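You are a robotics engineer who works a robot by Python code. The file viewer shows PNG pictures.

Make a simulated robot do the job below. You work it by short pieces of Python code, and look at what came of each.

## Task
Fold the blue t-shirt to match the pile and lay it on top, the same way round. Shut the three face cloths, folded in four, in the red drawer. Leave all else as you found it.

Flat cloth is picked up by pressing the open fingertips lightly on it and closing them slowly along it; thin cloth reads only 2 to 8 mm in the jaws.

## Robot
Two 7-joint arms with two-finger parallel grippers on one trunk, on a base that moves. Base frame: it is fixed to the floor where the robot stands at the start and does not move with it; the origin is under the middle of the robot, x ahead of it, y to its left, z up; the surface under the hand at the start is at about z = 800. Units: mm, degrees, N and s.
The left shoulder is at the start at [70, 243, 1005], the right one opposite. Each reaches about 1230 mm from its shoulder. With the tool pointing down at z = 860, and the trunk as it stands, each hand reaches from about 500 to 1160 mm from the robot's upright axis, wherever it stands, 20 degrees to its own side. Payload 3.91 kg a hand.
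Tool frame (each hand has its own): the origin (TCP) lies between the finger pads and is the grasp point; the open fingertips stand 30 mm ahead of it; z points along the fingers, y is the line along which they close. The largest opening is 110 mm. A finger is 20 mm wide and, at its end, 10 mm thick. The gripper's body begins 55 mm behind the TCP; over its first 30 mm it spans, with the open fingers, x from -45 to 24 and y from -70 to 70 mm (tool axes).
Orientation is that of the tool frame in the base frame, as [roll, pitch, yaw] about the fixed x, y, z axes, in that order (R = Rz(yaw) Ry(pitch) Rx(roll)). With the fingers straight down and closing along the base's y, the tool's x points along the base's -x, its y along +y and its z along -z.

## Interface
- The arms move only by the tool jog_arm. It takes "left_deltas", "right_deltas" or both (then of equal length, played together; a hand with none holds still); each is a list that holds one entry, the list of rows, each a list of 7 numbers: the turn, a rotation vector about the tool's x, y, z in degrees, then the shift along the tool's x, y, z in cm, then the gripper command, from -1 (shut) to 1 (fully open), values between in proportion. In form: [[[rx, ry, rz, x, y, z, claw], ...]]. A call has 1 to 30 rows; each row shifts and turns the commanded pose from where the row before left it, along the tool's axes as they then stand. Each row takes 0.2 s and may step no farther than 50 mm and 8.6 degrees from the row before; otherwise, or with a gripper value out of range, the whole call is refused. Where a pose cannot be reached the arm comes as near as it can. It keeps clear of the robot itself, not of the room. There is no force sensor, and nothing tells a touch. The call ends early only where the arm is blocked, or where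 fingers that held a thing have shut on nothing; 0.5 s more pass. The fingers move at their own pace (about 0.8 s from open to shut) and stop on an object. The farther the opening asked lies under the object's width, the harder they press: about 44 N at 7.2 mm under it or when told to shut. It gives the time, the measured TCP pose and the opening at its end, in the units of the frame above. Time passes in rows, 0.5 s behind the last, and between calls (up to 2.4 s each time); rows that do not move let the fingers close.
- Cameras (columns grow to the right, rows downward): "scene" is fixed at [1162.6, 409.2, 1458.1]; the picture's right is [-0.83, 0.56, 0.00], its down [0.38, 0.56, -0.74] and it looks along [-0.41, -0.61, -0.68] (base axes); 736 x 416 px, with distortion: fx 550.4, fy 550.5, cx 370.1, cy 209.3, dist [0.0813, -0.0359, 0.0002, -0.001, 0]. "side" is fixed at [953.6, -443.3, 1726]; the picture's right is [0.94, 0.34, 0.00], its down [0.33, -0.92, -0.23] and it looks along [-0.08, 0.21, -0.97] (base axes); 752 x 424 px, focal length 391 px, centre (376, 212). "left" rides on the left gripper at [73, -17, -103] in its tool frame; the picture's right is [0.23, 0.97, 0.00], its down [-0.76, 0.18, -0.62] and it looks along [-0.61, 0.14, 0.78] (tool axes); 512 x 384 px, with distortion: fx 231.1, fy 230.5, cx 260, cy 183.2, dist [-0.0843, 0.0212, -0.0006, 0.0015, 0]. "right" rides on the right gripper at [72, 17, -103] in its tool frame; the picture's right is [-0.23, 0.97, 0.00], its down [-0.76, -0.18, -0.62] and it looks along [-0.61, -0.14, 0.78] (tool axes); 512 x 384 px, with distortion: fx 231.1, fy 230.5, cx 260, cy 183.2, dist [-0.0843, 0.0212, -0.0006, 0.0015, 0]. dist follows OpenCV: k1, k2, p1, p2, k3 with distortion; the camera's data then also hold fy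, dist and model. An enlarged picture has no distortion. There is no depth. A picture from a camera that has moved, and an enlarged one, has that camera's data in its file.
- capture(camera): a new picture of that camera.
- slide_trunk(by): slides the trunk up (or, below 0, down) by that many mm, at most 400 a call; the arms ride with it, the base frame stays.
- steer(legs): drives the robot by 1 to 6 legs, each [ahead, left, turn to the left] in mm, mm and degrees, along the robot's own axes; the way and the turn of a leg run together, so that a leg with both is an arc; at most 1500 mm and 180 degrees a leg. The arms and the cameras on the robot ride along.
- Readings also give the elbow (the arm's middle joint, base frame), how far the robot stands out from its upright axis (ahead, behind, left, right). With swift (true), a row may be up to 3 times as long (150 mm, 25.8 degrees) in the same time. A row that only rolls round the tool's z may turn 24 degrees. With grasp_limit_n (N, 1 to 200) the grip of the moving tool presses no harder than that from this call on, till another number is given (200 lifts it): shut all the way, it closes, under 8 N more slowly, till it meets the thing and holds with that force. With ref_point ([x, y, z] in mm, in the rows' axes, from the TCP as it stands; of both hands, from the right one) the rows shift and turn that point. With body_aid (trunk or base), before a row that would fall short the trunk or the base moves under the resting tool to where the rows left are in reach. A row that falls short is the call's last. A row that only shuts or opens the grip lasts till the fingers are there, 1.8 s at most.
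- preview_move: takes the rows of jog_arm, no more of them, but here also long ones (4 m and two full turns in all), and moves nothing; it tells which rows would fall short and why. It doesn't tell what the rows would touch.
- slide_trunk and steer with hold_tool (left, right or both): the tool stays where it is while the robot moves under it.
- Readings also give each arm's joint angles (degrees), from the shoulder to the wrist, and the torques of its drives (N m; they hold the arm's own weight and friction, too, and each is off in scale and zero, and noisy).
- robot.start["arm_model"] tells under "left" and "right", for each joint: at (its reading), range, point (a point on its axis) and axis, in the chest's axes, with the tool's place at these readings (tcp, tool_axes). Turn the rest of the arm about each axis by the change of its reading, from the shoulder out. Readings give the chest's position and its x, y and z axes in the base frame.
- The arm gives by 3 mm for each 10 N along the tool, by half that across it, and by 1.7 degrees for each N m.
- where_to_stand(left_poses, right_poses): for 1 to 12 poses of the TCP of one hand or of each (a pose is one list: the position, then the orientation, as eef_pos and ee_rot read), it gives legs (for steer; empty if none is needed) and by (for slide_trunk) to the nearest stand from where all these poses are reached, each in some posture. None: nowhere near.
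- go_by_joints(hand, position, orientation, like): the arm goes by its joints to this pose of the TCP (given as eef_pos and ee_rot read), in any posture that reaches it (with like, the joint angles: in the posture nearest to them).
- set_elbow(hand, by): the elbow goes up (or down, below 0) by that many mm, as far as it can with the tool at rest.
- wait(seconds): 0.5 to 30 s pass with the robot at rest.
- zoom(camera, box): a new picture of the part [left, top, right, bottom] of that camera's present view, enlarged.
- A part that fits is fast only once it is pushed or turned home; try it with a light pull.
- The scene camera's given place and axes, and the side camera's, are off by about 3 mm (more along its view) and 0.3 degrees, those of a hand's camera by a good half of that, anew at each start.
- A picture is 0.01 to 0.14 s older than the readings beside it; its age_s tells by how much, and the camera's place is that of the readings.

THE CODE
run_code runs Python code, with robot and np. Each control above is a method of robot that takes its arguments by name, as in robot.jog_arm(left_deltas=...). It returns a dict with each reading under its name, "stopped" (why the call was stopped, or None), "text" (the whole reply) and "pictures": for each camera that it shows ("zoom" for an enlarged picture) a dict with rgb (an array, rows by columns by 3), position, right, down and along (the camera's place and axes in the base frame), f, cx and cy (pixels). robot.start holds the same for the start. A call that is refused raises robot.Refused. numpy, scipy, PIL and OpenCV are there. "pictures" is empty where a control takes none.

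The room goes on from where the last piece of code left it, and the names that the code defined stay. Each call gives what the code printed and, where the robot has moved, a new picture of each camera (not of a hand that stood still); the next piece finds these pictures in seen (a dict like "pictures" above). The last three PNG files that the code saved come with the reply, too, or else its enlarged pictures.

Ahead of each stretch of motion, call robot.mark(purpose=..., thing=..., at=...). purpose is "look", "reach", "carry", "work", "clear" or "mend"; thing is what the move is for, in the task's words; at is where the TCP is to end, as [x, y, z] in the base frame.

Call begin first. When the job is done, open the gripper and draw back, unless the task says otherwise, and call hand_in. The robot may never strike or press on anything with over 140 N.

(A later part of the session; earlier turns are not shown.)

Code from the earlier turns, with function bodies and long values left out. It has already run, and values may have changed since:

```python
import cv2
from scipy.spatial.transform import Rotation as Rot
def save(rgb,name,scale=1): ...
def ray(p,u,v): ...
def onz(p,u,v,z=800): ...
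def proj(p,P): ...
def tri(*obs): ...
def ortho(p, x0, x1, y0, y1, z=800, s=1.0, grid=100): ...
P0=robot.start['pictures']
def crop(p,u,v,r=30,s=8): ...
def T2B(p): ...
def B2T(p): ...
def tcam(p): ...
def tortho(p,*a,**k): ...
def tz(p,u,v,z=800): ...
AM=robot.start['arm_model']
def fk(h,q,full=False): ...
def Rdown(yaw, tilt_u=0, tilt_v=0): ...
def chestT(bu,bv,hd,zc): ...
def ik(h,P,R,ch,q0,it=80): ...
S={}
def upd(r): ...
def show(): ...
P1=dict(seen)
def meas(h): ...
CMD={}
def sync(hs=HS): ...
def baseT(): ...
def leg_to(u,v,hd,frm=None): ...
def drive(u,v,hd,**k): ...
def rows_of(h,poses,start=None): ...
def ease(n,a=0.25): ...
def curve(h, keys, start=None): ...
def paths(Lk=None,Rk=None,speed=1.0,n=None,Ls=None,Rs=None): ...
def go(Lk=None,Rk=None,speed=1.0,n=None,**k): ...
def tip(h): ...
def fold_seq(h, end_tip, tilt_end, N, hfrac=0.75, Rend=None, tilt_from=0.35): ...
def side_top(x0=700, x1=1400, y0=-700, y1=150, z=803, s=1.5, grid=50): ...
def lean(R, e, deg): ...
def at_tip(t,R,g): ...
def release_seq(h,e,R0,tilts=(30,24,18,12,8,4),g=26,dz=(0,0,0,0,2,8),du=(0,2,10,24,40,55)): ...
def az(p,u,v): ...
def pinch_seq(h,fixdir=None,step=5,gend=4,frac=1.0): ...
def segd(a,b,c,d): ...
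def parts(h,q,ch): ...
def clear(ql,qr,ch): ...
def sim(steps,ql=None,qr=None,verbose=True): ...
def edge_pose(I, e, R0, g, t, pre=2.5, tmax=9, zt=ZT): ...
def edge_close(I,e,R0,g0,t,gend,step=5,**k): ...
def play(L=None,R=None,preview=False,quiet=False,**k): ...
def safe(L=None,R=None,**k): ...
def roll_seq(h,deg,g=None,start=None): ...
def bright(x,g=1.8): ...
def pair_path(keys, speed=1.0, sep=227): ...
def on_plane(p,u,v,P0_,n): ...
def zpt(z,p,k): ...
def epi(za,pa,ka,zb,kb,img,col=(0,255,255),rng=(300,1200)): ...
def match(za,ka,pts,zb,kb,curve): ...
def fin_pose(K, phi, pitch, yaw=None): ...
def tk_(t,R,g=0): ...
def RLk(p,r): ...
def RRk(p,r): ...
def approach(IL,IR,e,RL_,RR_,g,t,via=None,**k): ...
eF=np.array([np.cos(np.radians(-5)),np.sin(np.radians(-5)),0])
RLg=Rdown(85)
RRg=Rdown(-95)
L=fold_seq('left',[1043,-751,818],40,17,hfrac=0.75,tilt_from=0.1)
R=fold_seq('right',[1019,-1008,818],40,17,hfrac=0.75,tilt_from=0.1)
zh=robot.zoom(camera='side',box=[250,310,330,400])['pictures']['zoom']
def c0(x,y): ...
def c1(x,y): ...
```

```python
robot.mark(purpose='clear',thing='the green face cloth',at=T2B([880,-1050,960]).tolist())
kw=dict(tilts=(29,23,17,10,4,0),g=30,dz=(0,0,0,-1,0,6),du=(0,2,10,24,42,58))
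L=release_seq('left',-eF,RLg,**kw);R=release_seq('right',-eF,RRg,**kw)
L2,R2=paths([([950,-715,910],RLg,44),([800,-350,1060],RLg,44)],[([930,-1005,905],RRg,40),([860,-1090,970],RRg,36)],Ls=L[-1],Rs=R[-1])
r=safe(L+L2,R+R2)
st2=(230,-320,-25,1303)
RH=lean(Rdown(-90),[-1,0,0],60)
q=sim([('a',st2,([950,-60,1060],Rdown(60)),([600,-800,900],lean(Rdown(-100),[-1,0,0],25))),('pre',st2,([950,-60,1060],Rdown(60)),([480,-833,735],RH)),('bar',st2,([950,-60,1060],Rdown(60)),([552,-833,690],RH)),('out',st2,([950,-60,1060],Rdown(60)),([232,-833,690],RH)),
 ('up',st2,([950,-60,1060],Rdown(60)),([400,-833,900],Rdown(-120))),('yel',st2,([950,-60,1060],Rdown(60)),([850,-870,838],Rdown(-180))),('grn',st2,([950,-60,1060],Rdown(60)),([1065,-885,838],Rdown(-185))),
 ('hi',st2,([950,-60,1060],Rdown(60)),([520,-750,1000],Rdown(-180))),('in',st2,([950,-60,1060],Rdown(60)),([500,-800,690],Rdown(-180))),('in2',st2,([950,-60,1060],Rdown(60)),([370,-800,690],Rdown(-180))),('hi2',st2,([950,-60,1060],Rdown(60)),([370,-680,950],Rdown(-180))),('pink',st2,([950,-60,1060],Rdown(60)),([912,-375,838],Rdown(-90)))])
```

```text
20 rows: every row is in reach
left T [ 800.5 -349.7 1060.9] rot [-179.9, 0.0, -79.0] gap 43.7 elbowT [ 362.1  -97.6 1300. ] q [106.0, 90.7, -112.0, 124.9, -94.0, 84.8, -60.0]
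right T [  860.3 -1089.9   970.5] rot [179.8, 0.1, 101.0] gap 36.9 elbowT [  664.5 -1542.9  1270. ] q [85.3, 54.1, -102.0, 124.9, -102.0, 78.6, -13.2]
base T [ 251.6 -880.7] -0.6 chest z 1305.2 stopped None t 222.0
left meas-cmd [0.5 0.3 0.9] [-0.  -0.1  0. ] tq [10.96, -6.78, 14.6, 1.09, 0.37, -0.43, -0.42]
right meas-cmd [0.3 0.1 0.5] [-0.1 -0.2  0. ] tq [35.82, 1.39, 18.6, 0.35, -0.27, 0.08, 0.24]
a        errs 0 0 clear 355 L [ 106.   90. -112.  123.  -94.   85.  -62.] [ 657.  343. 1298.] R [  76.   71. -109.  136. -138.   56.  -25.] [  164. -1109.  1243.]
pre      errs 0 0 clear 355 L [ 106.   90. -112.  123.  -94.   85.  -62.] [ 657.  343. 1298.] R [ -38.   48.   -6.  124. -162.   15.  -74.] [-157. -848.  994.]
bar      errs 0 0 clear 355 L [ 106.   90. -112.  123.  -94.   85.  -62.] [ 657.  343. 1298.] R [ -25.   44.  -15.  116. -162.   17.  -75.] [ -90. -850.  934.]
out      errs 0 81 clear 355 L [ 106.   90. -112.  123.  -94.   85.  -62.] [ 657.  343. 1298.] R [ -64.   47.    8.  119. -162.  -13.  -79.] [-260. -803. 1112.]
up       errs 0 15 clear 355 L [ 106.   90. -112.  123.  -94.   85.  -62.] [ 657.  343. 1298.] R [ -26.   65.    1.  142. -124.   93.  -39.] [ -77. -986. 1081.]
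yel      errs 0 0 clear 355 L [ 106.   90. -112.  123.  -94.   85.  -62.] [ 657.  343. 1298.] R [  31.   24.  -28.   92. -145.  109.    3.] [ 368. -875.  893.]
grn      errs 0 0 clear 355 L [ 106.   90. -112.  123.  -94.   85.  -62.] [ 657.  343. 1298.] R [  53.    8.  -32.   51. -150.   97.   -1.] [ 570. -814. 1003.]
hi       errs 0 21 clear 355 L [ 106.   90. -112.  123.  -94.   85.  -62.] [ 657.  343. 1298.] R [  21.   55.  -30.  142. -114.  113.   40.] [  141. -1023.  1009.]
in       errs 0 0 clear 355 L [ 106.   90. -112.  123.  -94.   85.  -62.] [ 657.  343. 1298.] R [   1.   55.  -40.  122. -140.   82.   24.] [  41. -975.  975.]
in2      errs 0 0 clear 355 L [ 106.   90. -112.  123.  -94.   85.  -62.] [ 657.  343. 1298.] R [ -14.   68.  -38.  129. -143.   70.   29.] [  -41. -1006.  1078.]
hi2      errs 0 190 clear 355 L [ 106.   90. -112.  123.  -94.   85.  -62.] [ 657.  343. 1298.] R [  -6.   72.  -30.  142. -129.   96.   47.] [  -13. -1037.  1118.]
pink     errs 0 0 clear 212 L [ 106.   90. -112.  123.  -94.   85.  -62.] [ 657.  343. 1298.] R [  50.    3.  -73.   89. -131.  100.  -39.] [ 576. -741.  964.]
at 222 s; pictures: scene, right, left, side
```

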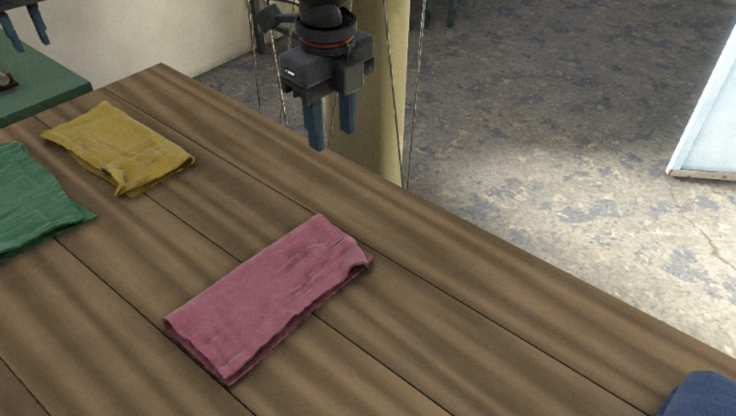

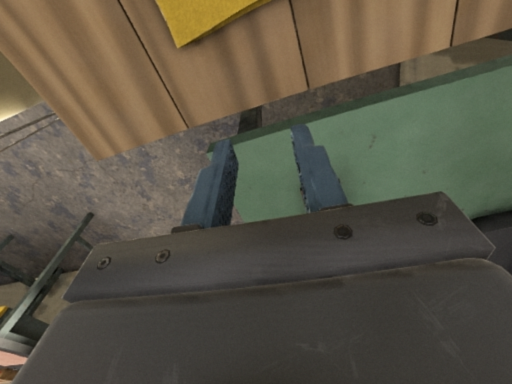

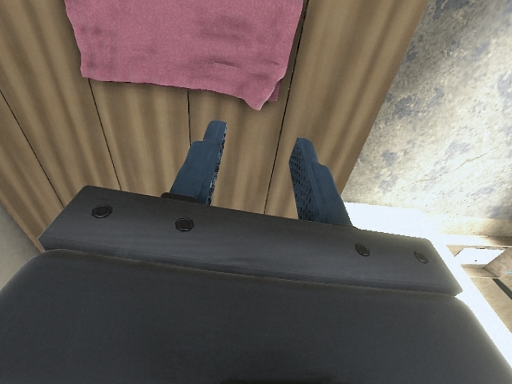

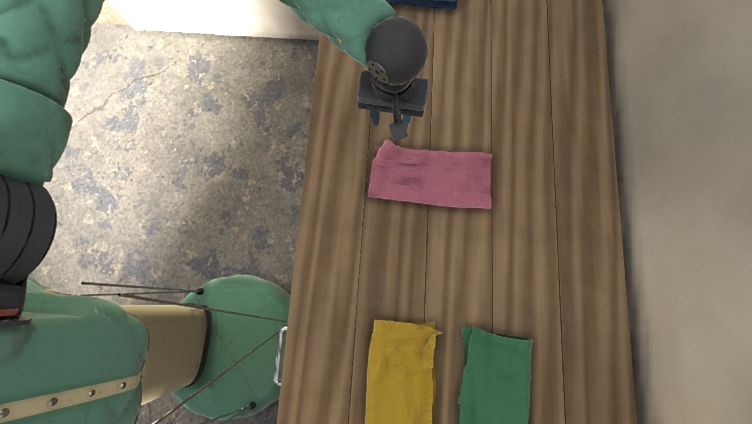

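```python
def ik2(h,P,R,ch,q0,it=60,j3=-100):
    c,Rc=ch;Pc=Rc.T@(np.array(P,float)-c);Rr=Rc.T@R
    q=np.array(q0,float);rg=np.array(AM[h]['range'])
    for i in range(it):
        p,r,pts,axs=fk(h,q,True)
        e=np.r_[Pc-p,300*Rot.from_matrix(Rr@r.T).as_rotvec()];n=np.linalg.norm(e)
        J=np.vstack([np.cross(axs,p-pts).T,300*axs.T]);Ji=J.T@np.linalg.inv(J@J.T+50*np.eye(6))
        if n>150:e=e*150/n
        z=np.zeros(7);z[2]=np.radians(np.clip(j3-q[2],-10,10))*(i<it-6)
        dq=np.degrees(Ji@e+(np.eye(7)-Ji@J)@z)
        q=np.clip(q+dq,rg[:,0]+2,rg[:,1]-2)
        if n<0.5 and np.abs(dq).max()<0.3:break
    p,r,pts,axs=fk(h,q,True)
    return q,np.linalg.norm(np.r_[Pc-p,300*Rot.from_matrix(Rr@r.T).as_rotvec()]),c+Rc@pts[3]
def chain(h,st,poses,q=None,v=True):
    ch=chestT(*st);q=np.array(S[h+'_joint angles']) if q is None else q;rg=np.array(AM[h]['range']);w=99
    for nm,P,R in poses:
        q,e,el=ik2(h,P,R,ch,q,30);m=min((q-rg[:,0]).min(),(rg[:,1]-q).min(),abs(q[5])-10)-e;w=min(w,m)
        if v: print(f'  {h} {nm:6s} err {e:.0f} margin {m:.0f}',q.round(0),el.round(0))
    return w
RH=lean(Rdown(-90),[-1,0,0],40)
hp=[('a',[600,-800,900],lean(Rdown(-90),[-1,0,0],20)),('bar',[553,-833,692],RH),('mid',[400,-833,692],RH),('out',[240,-833,692],RH)]
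def tp(y): return [('yel',[850,-870,838],Rdown(y)),('grn',[1065,-885,838],Rdown(y-5)),('grnhi',[1065,-885,985],Rdown(y)),('hi',[500,-700,940],Rdown(y)),('in',[500,-800,690],Rdown(y)),('hi',[500,-970,940],Rdown(y)),('in2',[370,-830,690],Rdown(y)),('hi2',[370,-700,930],Rdown(y))]
for st in ((280,-200,-60,1303),(280,-230,-75,1303),(250,-150,-45,1303)):
    print(st);chain('right',st,hp);chain('left',st,[('0',[900,-500,950],Rdown(30))]+tp(0)+[('pink',[912,-375,838],Rdown(90)),('pinkhi',[912,-375,985],Rdown(90))])
```

```text
(280, -200, -60, 1303)
  right a      err 0 margin 32 [  77.   38. -100.  112. -114.   58.  -70.] [  62. -913. 1199.]
  right bar    err 0 margin 15 [  57.   42. -100.  100. -133.   25.  -74.] [ -11. -858. 1071.]
  right mid    err 0 margin 10 [  54.   57. -100.  108. -131.   20.  -83.] [-143. -823. 1108.]
  right out    err 0 margin 2 [  49.   72. -100.  111. -108.   12. -112.] [-255. -764. 1165.]
  left 0      err 0 margin 19 [  81.   74. -100.  125. -103.   76.  -37.] [1056.  -42. 1267.]
  left yel    err 0 margin 43 [  77.   32. -100.   80.  -98.   72.  -70.] [ 978. -414. 1190.]
  left grn    err 0 margin 44 [  78.   31. -100.   54.  -89.   71. -102.] [ 974. -421. 1193.]
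  left grnhi  err 0 margin 36 [  87.   35. -100.   62.  -87.   79.  -93.] [1000. -398. 1272.]
  left hi     err 0 margin 24 [  80.   25. -101.  120. -105.   82.  -23.] [ 940. -475. 1209.]
  left in     err 0 margin 39 [  61.   16. -100.   91. -120.   74.  -38.] [ 852. -481. 1039.]
  left hi     err 0 margin 29 [  83.    6. -100.   79.  -95.   79.  -46.] [ 813. -593. 1231.]
  left in2    err 0 margin 27 [  59.    4. -100.   84. -120.   76.  -33.] [ 754. -540. 1019.]
  left hi2    err 0 margin 27 [  76.   12.  -99.  117. -108.   86.  -13.] [ 846. -554. 1168.]
  left pink   err 0 margin 17 [  65.   84. -100.  127. -115.   65.   19.] [1027.   55. 1256.]
  left pinkhi err 0 margin 9 [  82.   90. -100.  135. -103.   77.   16.] [1009.  102. 1292.]
(280, -230, -75, 1303)
  right a      err 0 margin 38 [  77.   19. -101.  106. -112.   60.  -73.] [  53. -888. 1180.]
  right bar    err 0 margin 20 [  58.   26. -100.   95. -126.   30.  -86.] [ -31. -819. 1030.]
  right mid    err 0 margin 17 [  55.   42. -100.  104. -122.   27.  -95.] [-169. -784. 1057.]
  right out    err 0 margin 12 [  53.   57. -100.  109. -107.   22. -117.] [-290. -721. 1105.]
  left 0      err 0 margin 11 [  76.   99. -100.  133. -105.   72.  -38.] [1040.  -50. 1307.]
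  left yel    err 0 margin 46 [  76.   55. -100.   94. -100.   69.  -63.] [1025. -439. 1213.]
  left grn    err 0 margin 47 [  76.   57. -100.   72.  -91.   67.  -94.] [1032. -424. 1220.]
  left grnhi  err 0 margin 37 [  87.   62. -100.   79.  -89.   78.  -88.] [1048. -396. 1282.]
  left hi     err 0 margin 13 [  78.   43. -100.  131. -109.   82.  -15.] [ 968. -541. 1209.]
  left in     err 0 margin 41 [  60.   34. -100.  103. -122.   71.  -28.] [ 897. -554. 1061.]
  left hi     err 0 margin 37 [  83.   28. -100.   95.  -97.   78.  -36.] [ 871. -652. 1239.]
  left in2    err 0 margin 41 [  60.   21. -100.   97. -122.   74.  -22.] [ 799. -623. 1035.]
  left hi2    err 0 margin 16 [  75.   27. -100.  128. -110.   86.   -3.] [ 864. -642. 1172.]
  left pink   err 0 margin 12 [  53.  105. -100.  132. -119.   51.   22.] [1024.  -16. 1358.]
  left pinkhi err 0 margin 4 [  75.  117.  -99.  140. -104.   70.   10.] [ 961.   91. 1351.]
(250, -150, -45, 1303)
  right a      err 0 margin 30 [  77.   54. -100.  114. -112.   55.  -70.] [  67. -905. 1223.]
  right bar    err 0 margin 9 [  56.   56.  -99.  100. -137.   19.  -66.] [  16. -868. 1116.]
  right mid    err 0 margin 3 [  51.   70. -101.  108. -140.   13.  -68.] [-104. -842. 1162.]
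  right out    err 0 margin -9 [  51.   82. -108.  110. -121.    1.  -93.] [-194. -802. 1228.]
  left 0      err 0 margin 34 [  84.   49. -100.  110.  -99.   77.  -43.] [1010.  -25. 1254.]
  left yel    err 0 margin 28 [  77.    5. -100.   53.  -94.   73.  -85.] [ 852. -391. 1173.]
  left grn    err 149 margin -108 [  82.   18. -106.   60.  -82.   70.  -98.] [ 931. -301. 1220.]
  left grnhi  err 9 margin 2 [  84.   -4. -100.   13.  -82.   82. -118.] [ 793. -460. 1240.]
  left hi     err 0 margin 31 [  81.    8. -101.  105. -101.   81.  -36.] [ 875. -379. 1215.]
  left in     err 0 margin 21 [  61.   -2. -100.   73. -116.   74.  -53.] [ 759. -400. 1033.]
  left hi     err 0 margin 7 [  81.  -16. -100.   55.  -93.   80.  -63.] [ 692. -517. 1222.]
  left in2    err 0 margin 10 [  57.  -13. -100.   66. -119.   76.  -49.] [ 662. -447. 1017.]
  left hi2    err 0 margin 20 [  76.   -3.  -99.  104. -105.   85.  -27.] [ 796. -442. 1172.]
  left pink   err 0 margin 29 [  72.   60. -100.  115. -110.   71.   14.] [ 990.   88. 1202.]
  left pinkhi err 0 margin 23 [  85.   63. -100.  121.  -99.   79.   14.] [ 993.  109. 1274.]
at 222 s; pictures: none, as the robot has not moved
```

```python
print('board',tz(seen['scene'],668,176,0),tz(seen['scene'],735,181,0))
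robot.mark(purpose='reach',thing='the handle of the red drawer',at=T2B([553,-833,692]).tolist())
r=drive(275,-220,-70)
```

```text
board [-921.2 -136.5    0. ] [-1055.4    75.3     0. ]
left T [ 981.4 -532.3 1060.4] rot [-179.9, 0.0, -149.1] gap 43.7 elbowT [1069.7  -35.3 1300. ] q [105.9, 90.7, -112.0, 124.9, -94.0, 84.8, -60.0]
right T [ 306.  -839.9  970.7] rot [179.8, 0.2, 30.9] gap 36.9 elbowT [-187.7 -810.7 1270. ] q [85.3, 54.1, -102.0, 125.0, -102.1, 78.6, -13.2]
base T [ 299.3 -199.7] -70.5 chest z 1305.2 stopped None t 226.7
at 227 s; pictures: scene, right, left, side
```

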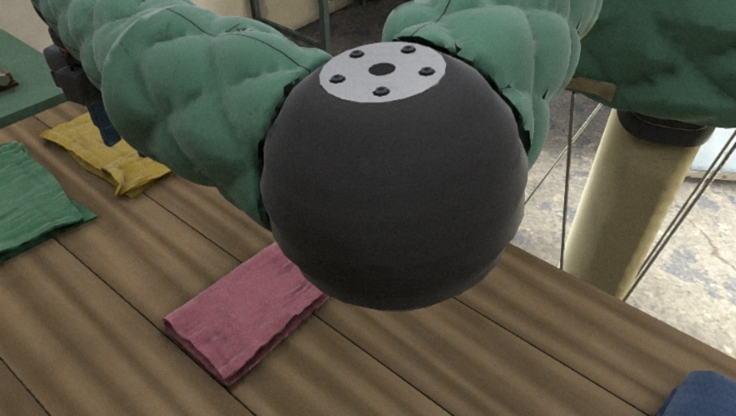

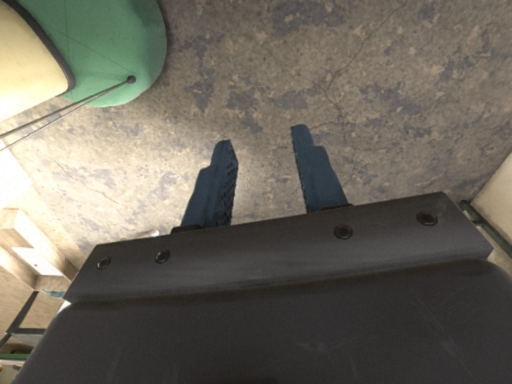

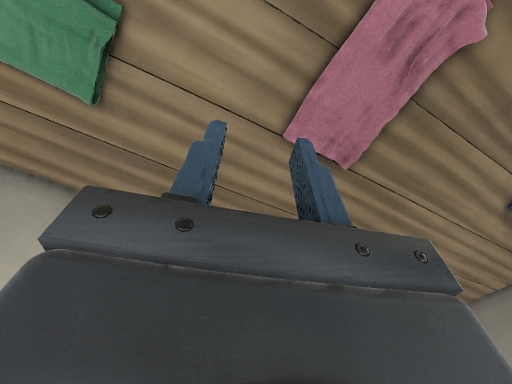

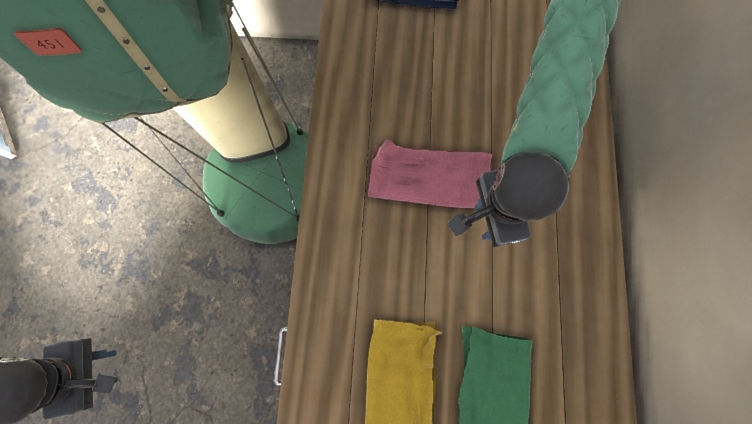

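```python
BAR=np.array([559,-833,686.]);zt=RH[:,2];PH=BAR-8*zt
_,R=paths(None,[(PH-70*zt,RH,36)],speed=0.9)
r=safe(None,R)
cur=robot.capture(camera='right')['pictures']['right']
img=cv2.resize(np.asarray(cur['rgb']).astype(np.uint8),None,fx=2,fy=2,interpolation=cv2.INTER_CUBIC)
for v in range(-890,-770,15):
    w=proj(cur,[T2B([559,v,686])])[0]*2+0.5;cv2.circle(img,(int(w[0]),int(w[1])),2,(0,255,0),-1)
for v in (-896,-769):
    w=proj(cur,[T2B([601,v,686])])[0]*2+0.5;cv2.circle(img,(int(w[0]),int(w[1])),3,(0,255,255),-1)
save(img,'a.png')
```

```text
12 rows: every row is in reach
left T [ 981.1 -532.9 1060.5] rot [-179.9, 0.0, -149.1] gap 43.7 elbowT [1069.7  -35.3 1300. ] q [106.0, 90.6, -111.9, 125.1, -94.0, 84.9, -59.8]
right T [ 510.  -833.2  745.5] rot [139.9, 0.1, 106.0] gap 36.9 elbowT [ -50.8 -844.7 1145. ] q [71.0, 37.2, -113.2, 104.6, -128.7, 22.3, -73.7]
base T [ 299.3 -199.7] -70.5 chest z 1305.0 stopped None t 230.0
right meas-cmd [ 1.1 -0.2 -0.3] [-0.1 -0.1  0. ] tq [41.3, 3.89, 17.96, 2.76, -0.27, -0.71, 0.21]
at 230 s; pictures: scene, right, side, a.png
```

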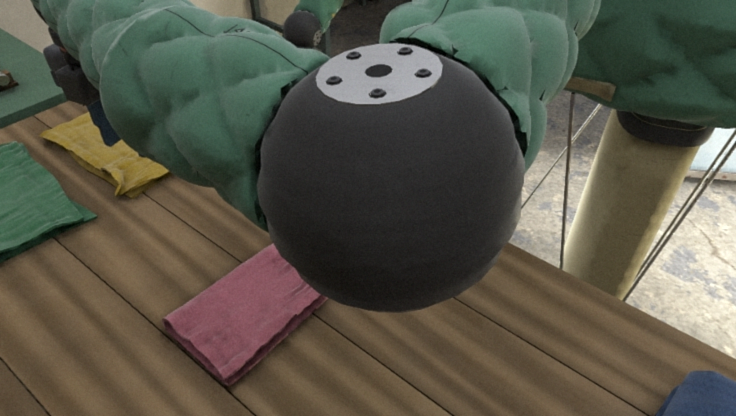

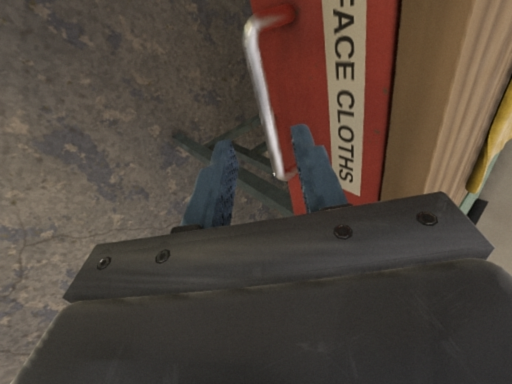

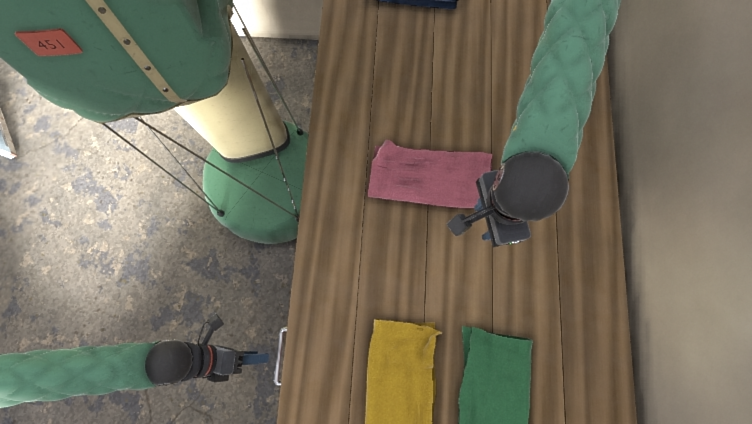

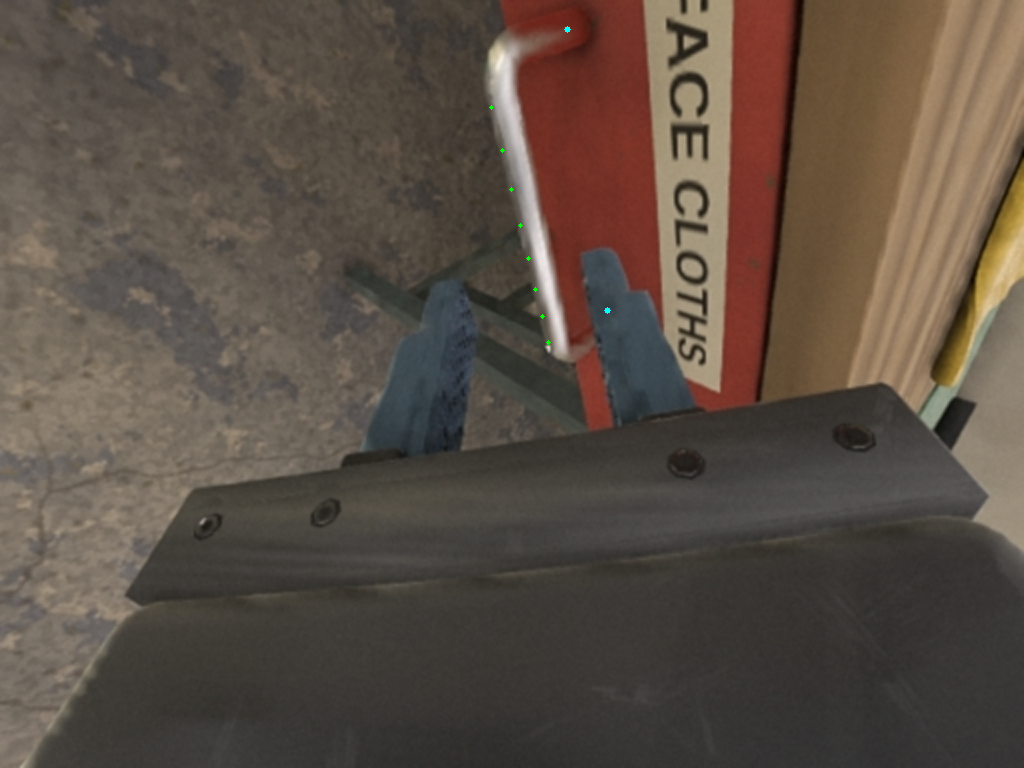

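```python
def line_fit(obs):
    # the bar runs along v: least squares for (u,z) from rays through its axis
    A=[];b=[]
    for p,x,y in obs:
        o,d=ray(tcam(p),x,y);n=np.array([d[2],-d[0]]);n/=np.linalg.norm(n);A.append(n);b.append(n@o[[0,2]])
    s=np.linalg.lstsq(np.array(A),np.array(b),rcond=None)[0];return s,np.array(A)@s-b
print(line_fit([(cur,527/2,190/2),(cur,540/2,255/2),c0(290,335),c1(1050,325),zpt(zh,(483,330),1.5)]))
print('feet',on_plane(cur,570/2,28/2,[0,-769,0],[0,1,0]),'bend',on_plane(cur,502/2,55/2,[0,-771,0],[0,1,0]))
```

```text
(array([559.6, 694.2]), array([ 0.5, -0. ,  0. , -1.3,  0.9]))
feet [ 603.2 -769.   685.3] bend [ 572.  -771.   681.5]
at 230 s; pictures: none, as the robot has not moved
```

```python
BAR=np.array([563,-833,689.5]);PH=BAR-9*zt
_,R=paths(None,[(PH-30*zt,RH,30),(PH,RH,30)],speed=0.45)
r=safe(None,R+[(PH,RH,0),(PH,RH,0)])
if r and not r['stopped'] and 6<S['right_finger_gap']<16:
    robot.mark(purpose='work',thing='pull the red drawer open',at=T2B(PH+[-300,0,0]).tolist())
    _,R=paths(None,[(PH+[-120,0,0],RH,0)],speed=0.35)
    r=safe(None,R)
```

```text
6 rows: every row is in reach
left T [ 980.9 -532.9 1060.5] rot [-179.9, 0.0, -149.1] gap 43.7 elbowT [1069.7  -35.3 1300. ] q [106.0, 90.6, -111.9, 125.1, -94.0, 84.9, -59.8]
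right T [ 557.  -833.1  696.4] rot [140.1, 0.3, 106.3] gap 11.8 elbowT [   4.3 -844.9 1109. ] q [67.6, 30.8, -112.7, 96.9, -129.6, 20.9, -73.4]
base T [ 299.2 -199.7] -70.5 chest z 1305.1 stopped None t 232.1
right meas-cmd [-0.2 -0.1  0. ] [-0.3  0.1  0.3] tq [43.36, 0.98, 19.66, 3.09, -0.49, -1.01, 0.39]
8 rows: every row is in reach
left T [ 981.2 -532.8 1060.5] rot [-179.9, 0.0, -149.1] gap 43.7 elbowT [1069.7  -35.3 1300. ] q [106.0, 90.7, -111.9, 125.2, -94.0, 84.9, -59.8]
right T [ 443.2 -833.7  696.4] rot [139.7, 0.3, 106.4] gap 11.8 elbowT [ -92.7 -827.5 1136.1] q [68.7, 41.5, -116.5, 103.6, -130.4, 16.5, -77.0]
base T [ 299.3 -199.7] -70.5 chest z 1305.1 stopped None t 234.1
right meas-cmd [ 5.9 -0.7  0. ] [-0.3 -0.3  0.4] tq [34.62, 11.24, 8.81, 3.1, 0.54, 1.01, 0.37]
at 234 s; pictures: scene, right, side
```

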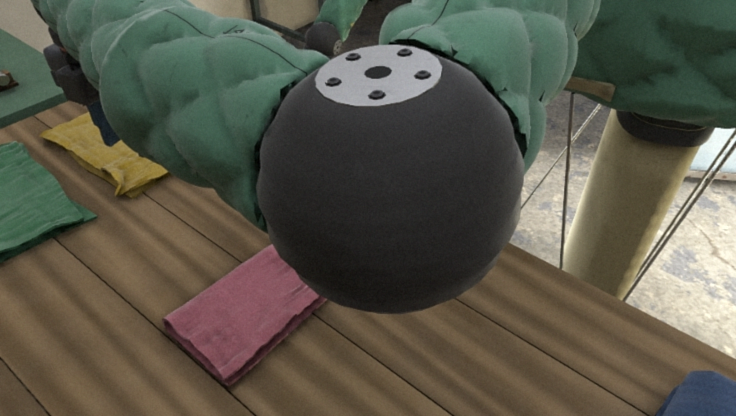

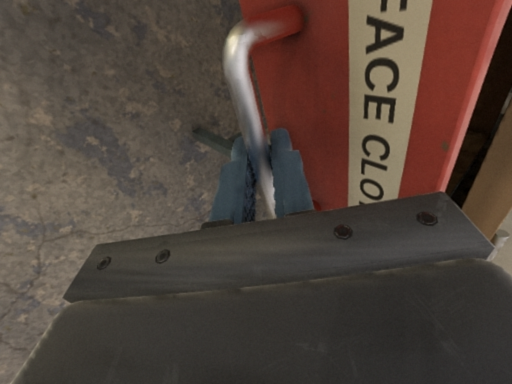

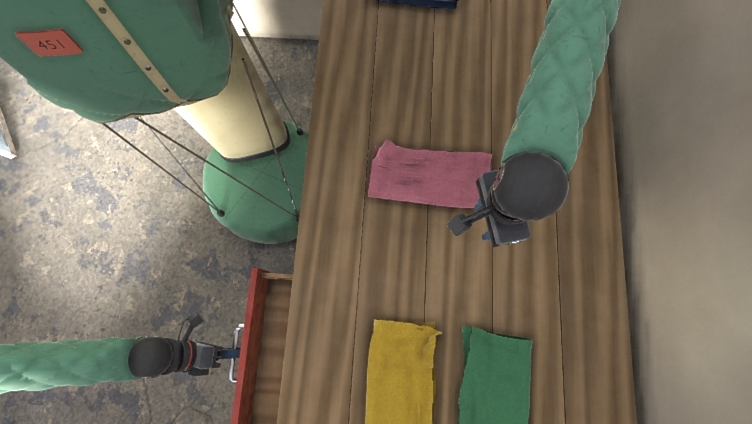

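```python
def pull_to(d,speed=0.35):
    _,R=paths(None,[(PH+[-d,0,0],RH,0)],speed=speed);r=play(None,R,quiet=True)
    lag=meas('right')[0]-CMD['right'][0];print(d,'out',round(PH[0]-meas('right')[0][0],1),'lag',lag,'gap',S['right_finger_gap'],r['stopped'],S['right_joint angles']);return lag[0],r['stopped']
_,R=paths(None,[(PH+[-340,0,0],RH,0)],speed=0.35);play(None,R,preview=True)
pull_to(225)
```

```text
14 rows: every row is in reach
225 out 218.4 lag [ 6.6 -1.3  0.1] gap 11.8 None [73.0, 49.8, -124.2, 107.3, -128.0, 10.2, -82.3]
at 236 s; pictures: scene, right, side
```

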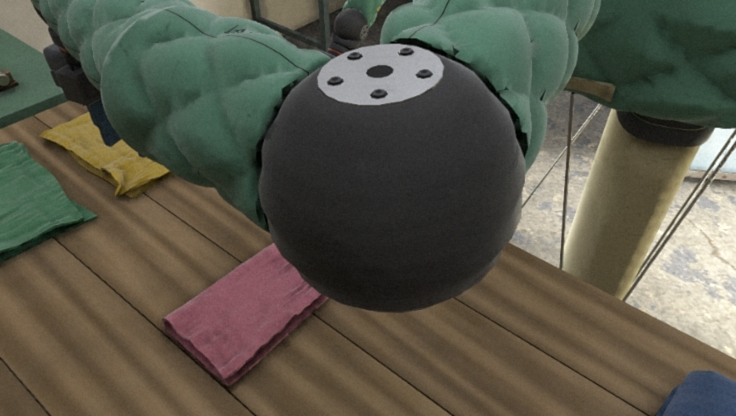

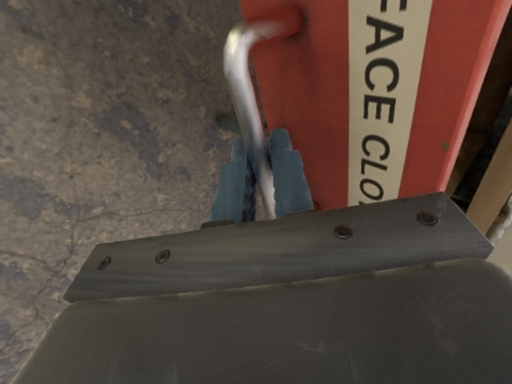

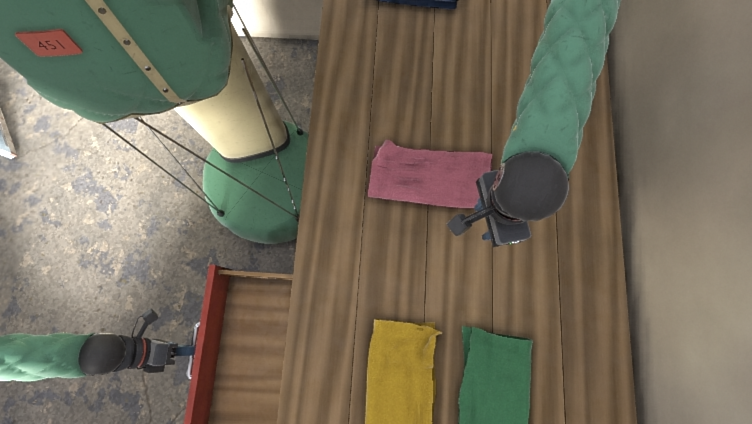

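```python
d=225
while d<325:
    d+=17
    P,R0=CMD['right'];r=play(None,[(P+[-8.5,0,0],RH,0),(PH+[-d,0,0],RH,0)],quiet=True)
    lag=(meas('right')[0]-CMD['right'][0])[0];print(d,round(lag,1),S['right_finger_gap'],r['stopped'],S['right_joint angles'])
    if lag>10 or r['stopped']: break
show()
```

```text
242 6.3 11.8 None [74.1, 51.0, -126.0, 107.7, -127.2, 9.0, -83.6]
259 6.1 11.8 None [75.3, 52.1, -127.9, 108.1, -126.4, 7.7, -84.7]
276 5.7 11.8 None [76.8, 53.0, -130.3, 108.4, -125.6, 6.2, -85.8]
293 5.8 11.8 None [78.5, 53.8, -133.0, 108.6, -124.8, 4.4, -86.8]
310 5.1 11.8 None [80.4, 54.5, -136.0, 108.7, -124.2, 2.6, -87.6]
327 6.1 11.8 None [82.3, 54.9, -139.0, 108.8, -123.8, 0.8, -88.0]
left T [ 981.  -532.7 1060.7] rot [-179.9, 0.0, -149.1] gap 43.7 elbowT [1069.7  -35.3 1300. ] q [106.0, 90.7, -111.9, 125.0, -93.9, 84.9, -60.0]
right T [ 236.3 -834.9  696.6] rot [139.7, 0.4, 106.4] gap 11.8 elbowT [-205.2 -795.3 1233. ] q [82.3, 54.9, -139.0, 108.8, -123.8, 0.8, -88.0]
base T [ 299.3 -199.7] -70.5 chest z 1304.4 stopped None t 240.5
at 241 s; pictures: scene, right, side
```

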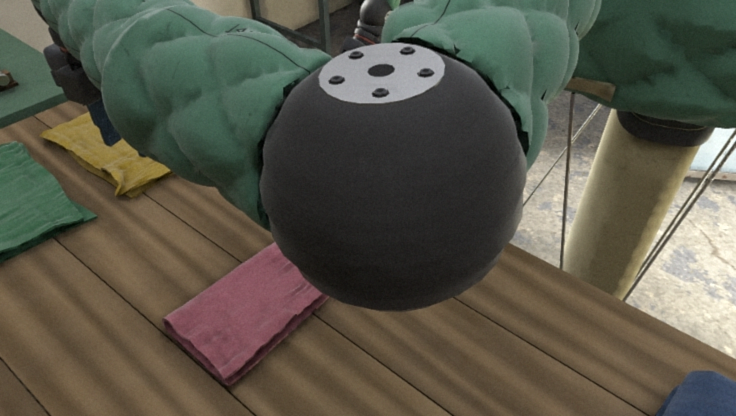

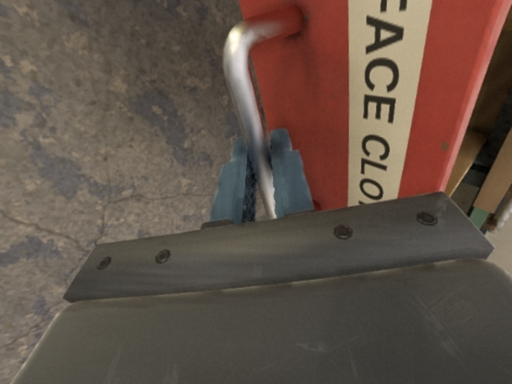

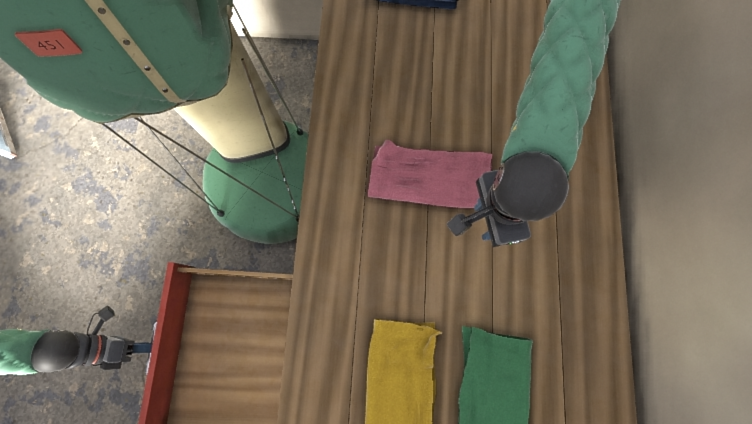

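```python
zd=robot.zoom(camera='side',box=[120,240,320,424])['pictures']['zoom'];save(bright(zd['rgb'],1.3),'a.png',2)
save(side_top(700,1200,-950,-250,808,1.6,50),'b.png')
zs=robot.zoom(camera='scene',box=[0,70,220,280])['pictures']['zoom'];save(tortho(zs,700,1200,-1080,-680,808,1.6,50),'c.png')
```

```text
at 241 s; pictures: a.png, b.png, c.png
```

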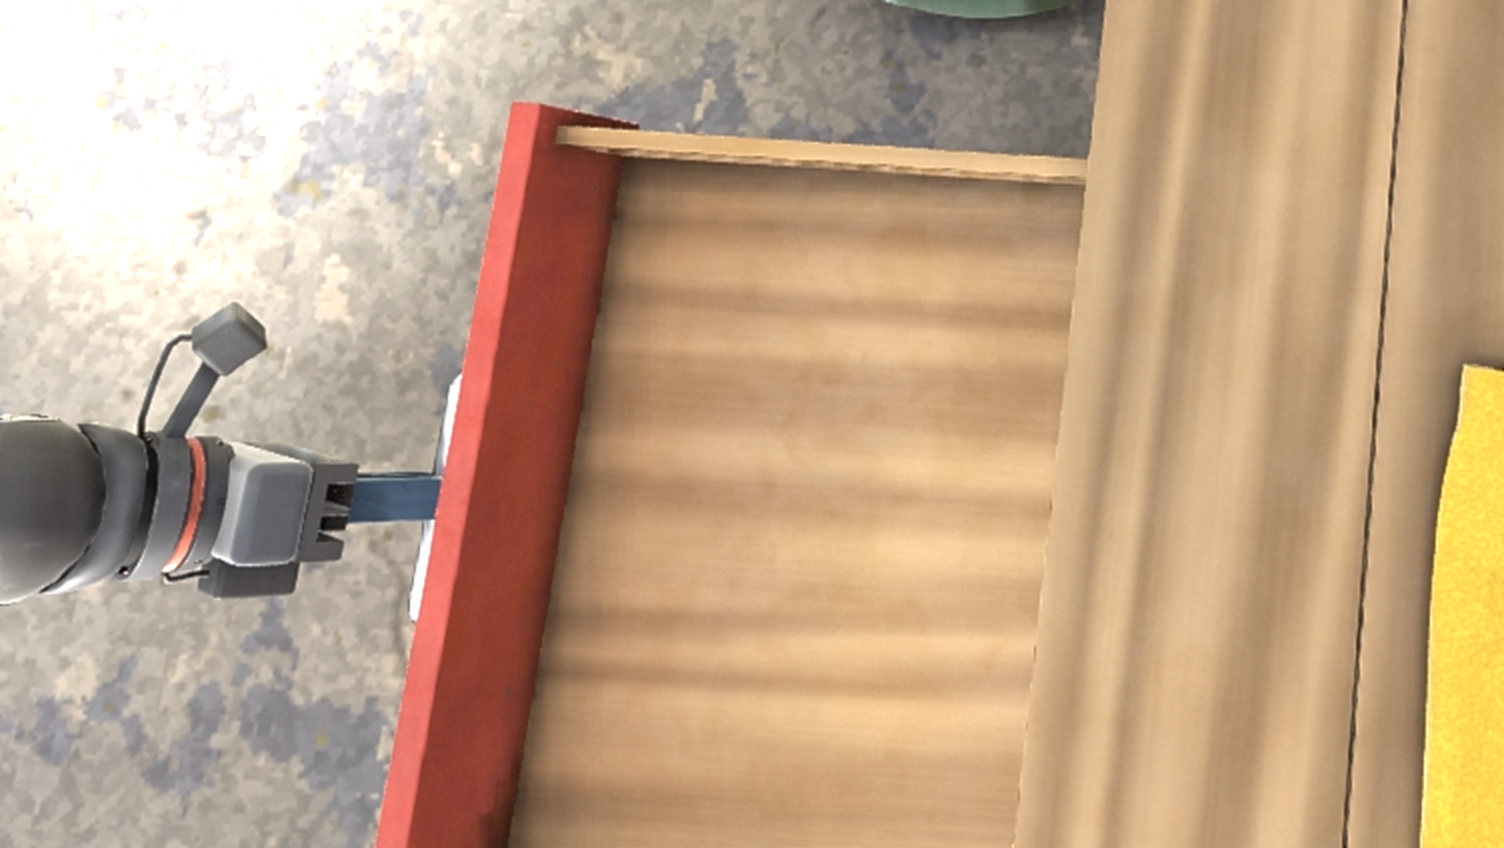

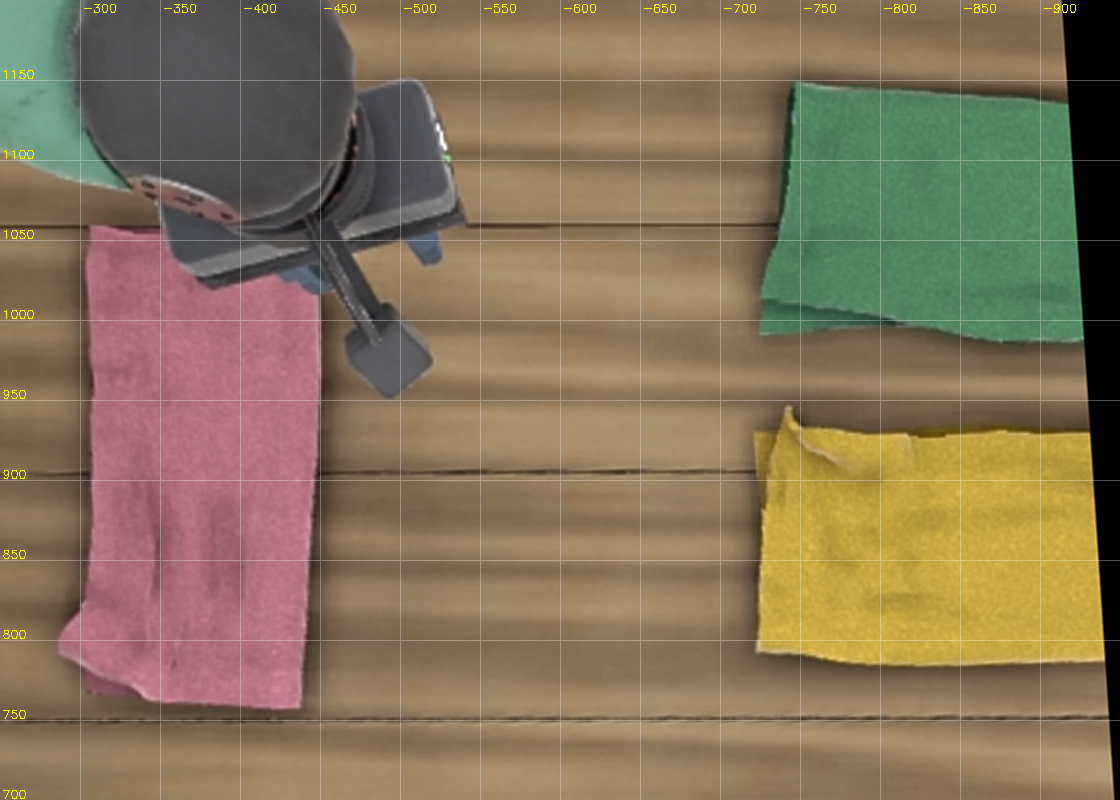

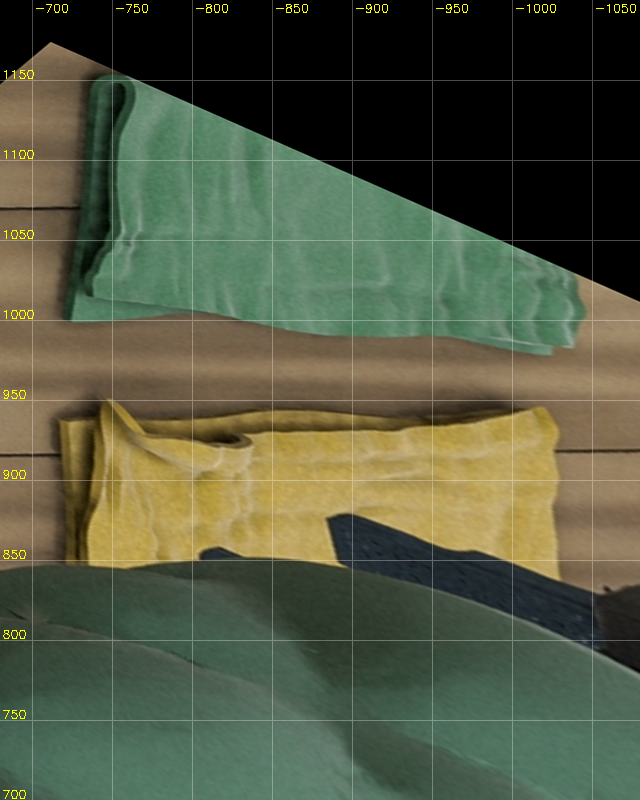

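```python
sd=robot.capture(camera='side')['pictures']['side']
sc=robot.capture(camera='scene')['pictures']['scene']
lf=robot.capture(camera='left')['pictures']['left']
save(sd['rgb'],'sd.png',2); save(sc['rgb'],'sc.png',2); save(lf['rgb'],'lf.png',2)
show()
```

```text
left T [ 981.  -532.7 1060.7] rot [-179.9, 0.0, -149.1] gap 43.7 elbowT [1069.7  -35.3 1300. ] q [106.0, 90.7, -111.9, 125.0, -93.9, 84.9, -60.0]
right T [ 236.3 -834.9  696.6] rot [139.7, 0.4, 106.4] gap 11.8 elbowT [-205.2 -795.3 1233. ] q [82.3, 54.9, -139.0, 108.8, -123.8, 0.8, -88.0]
base T [ 299.3 -199.7] -70.5 chest z 1304.4 stopped None t 240.5
at 241 s; pictures: sd.png, sc.png, lf.png
```

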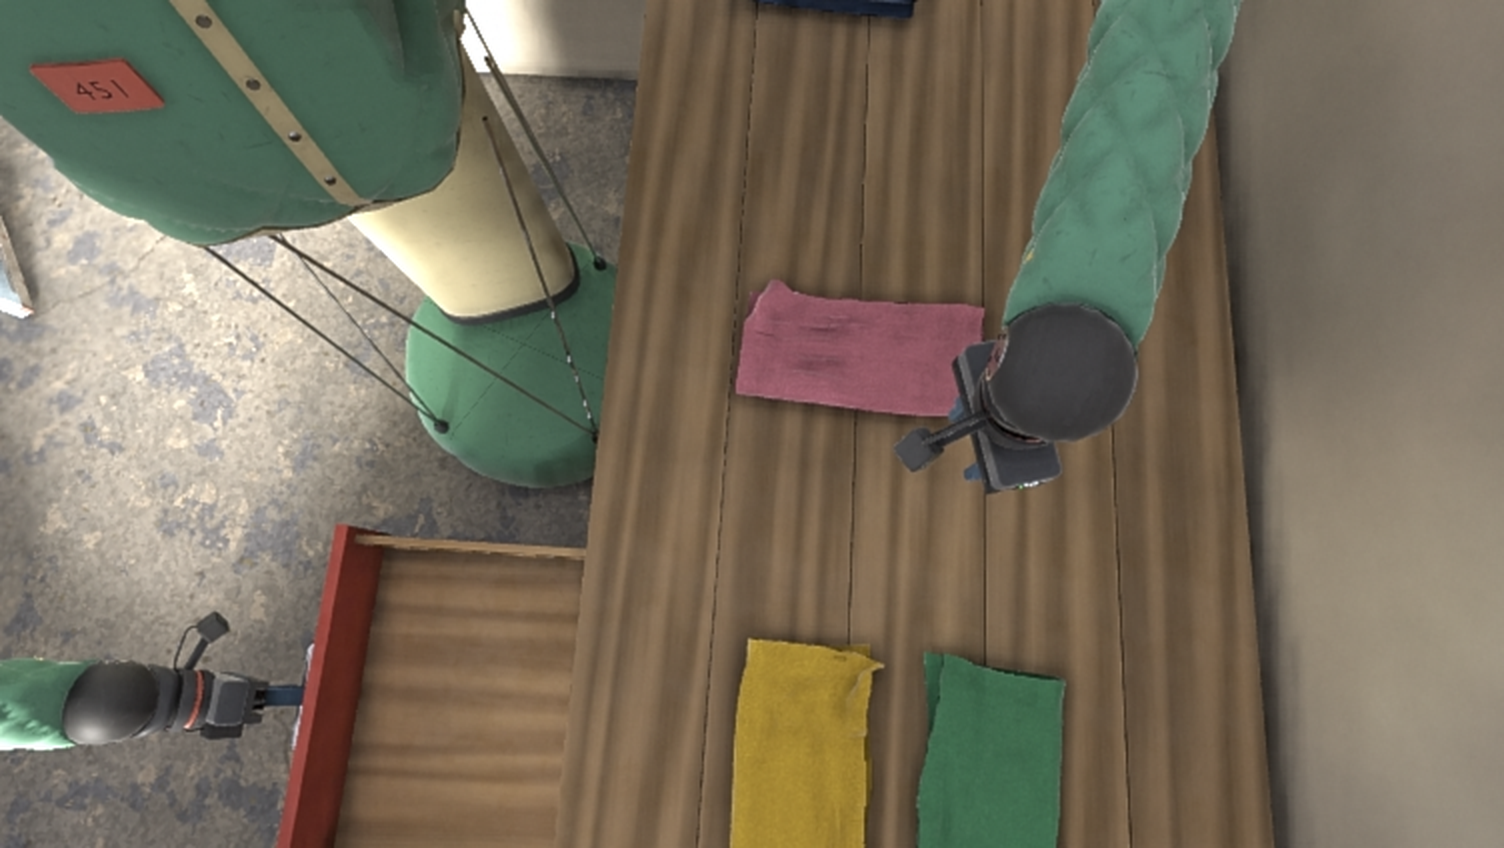

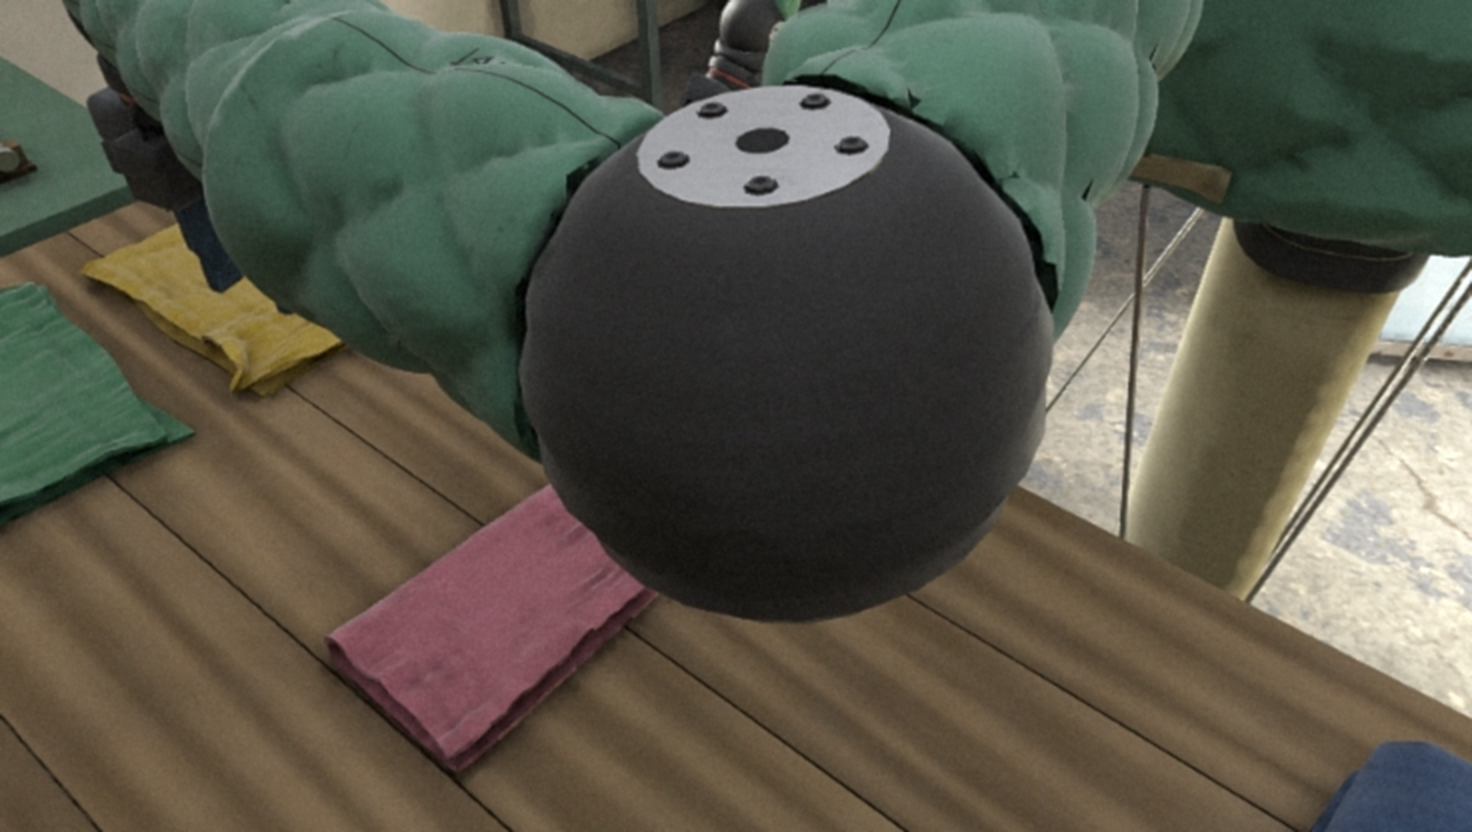

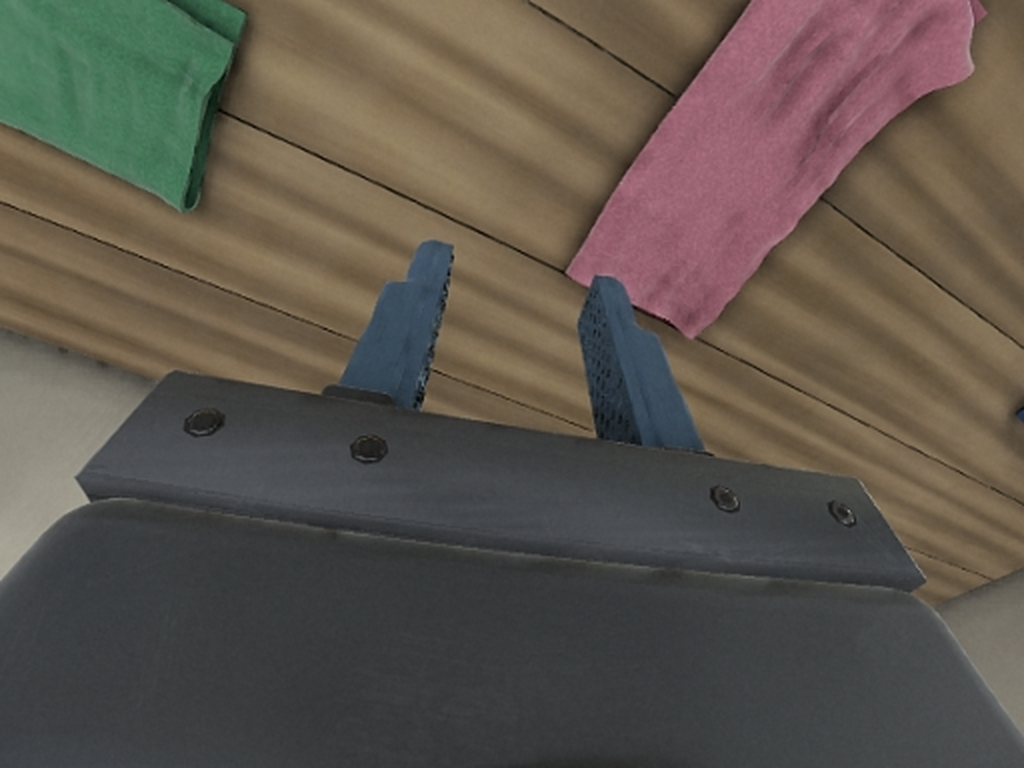

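```python
zd=robot.zoom(camera='side',box=[130,245,330,424])['pictures']['zoom']
print(zd['rgb'].shape)
save(bright(zd['rgb']) if False else zd['rgb'],'zd.png',2)
zr=robot.capture(camera='right')['pictures']['right']
save(zr['rgb'],'zr.png',2)
```

```text
(424, 752, 3)
at 241 s; pictures: zd.png, zr.png
```

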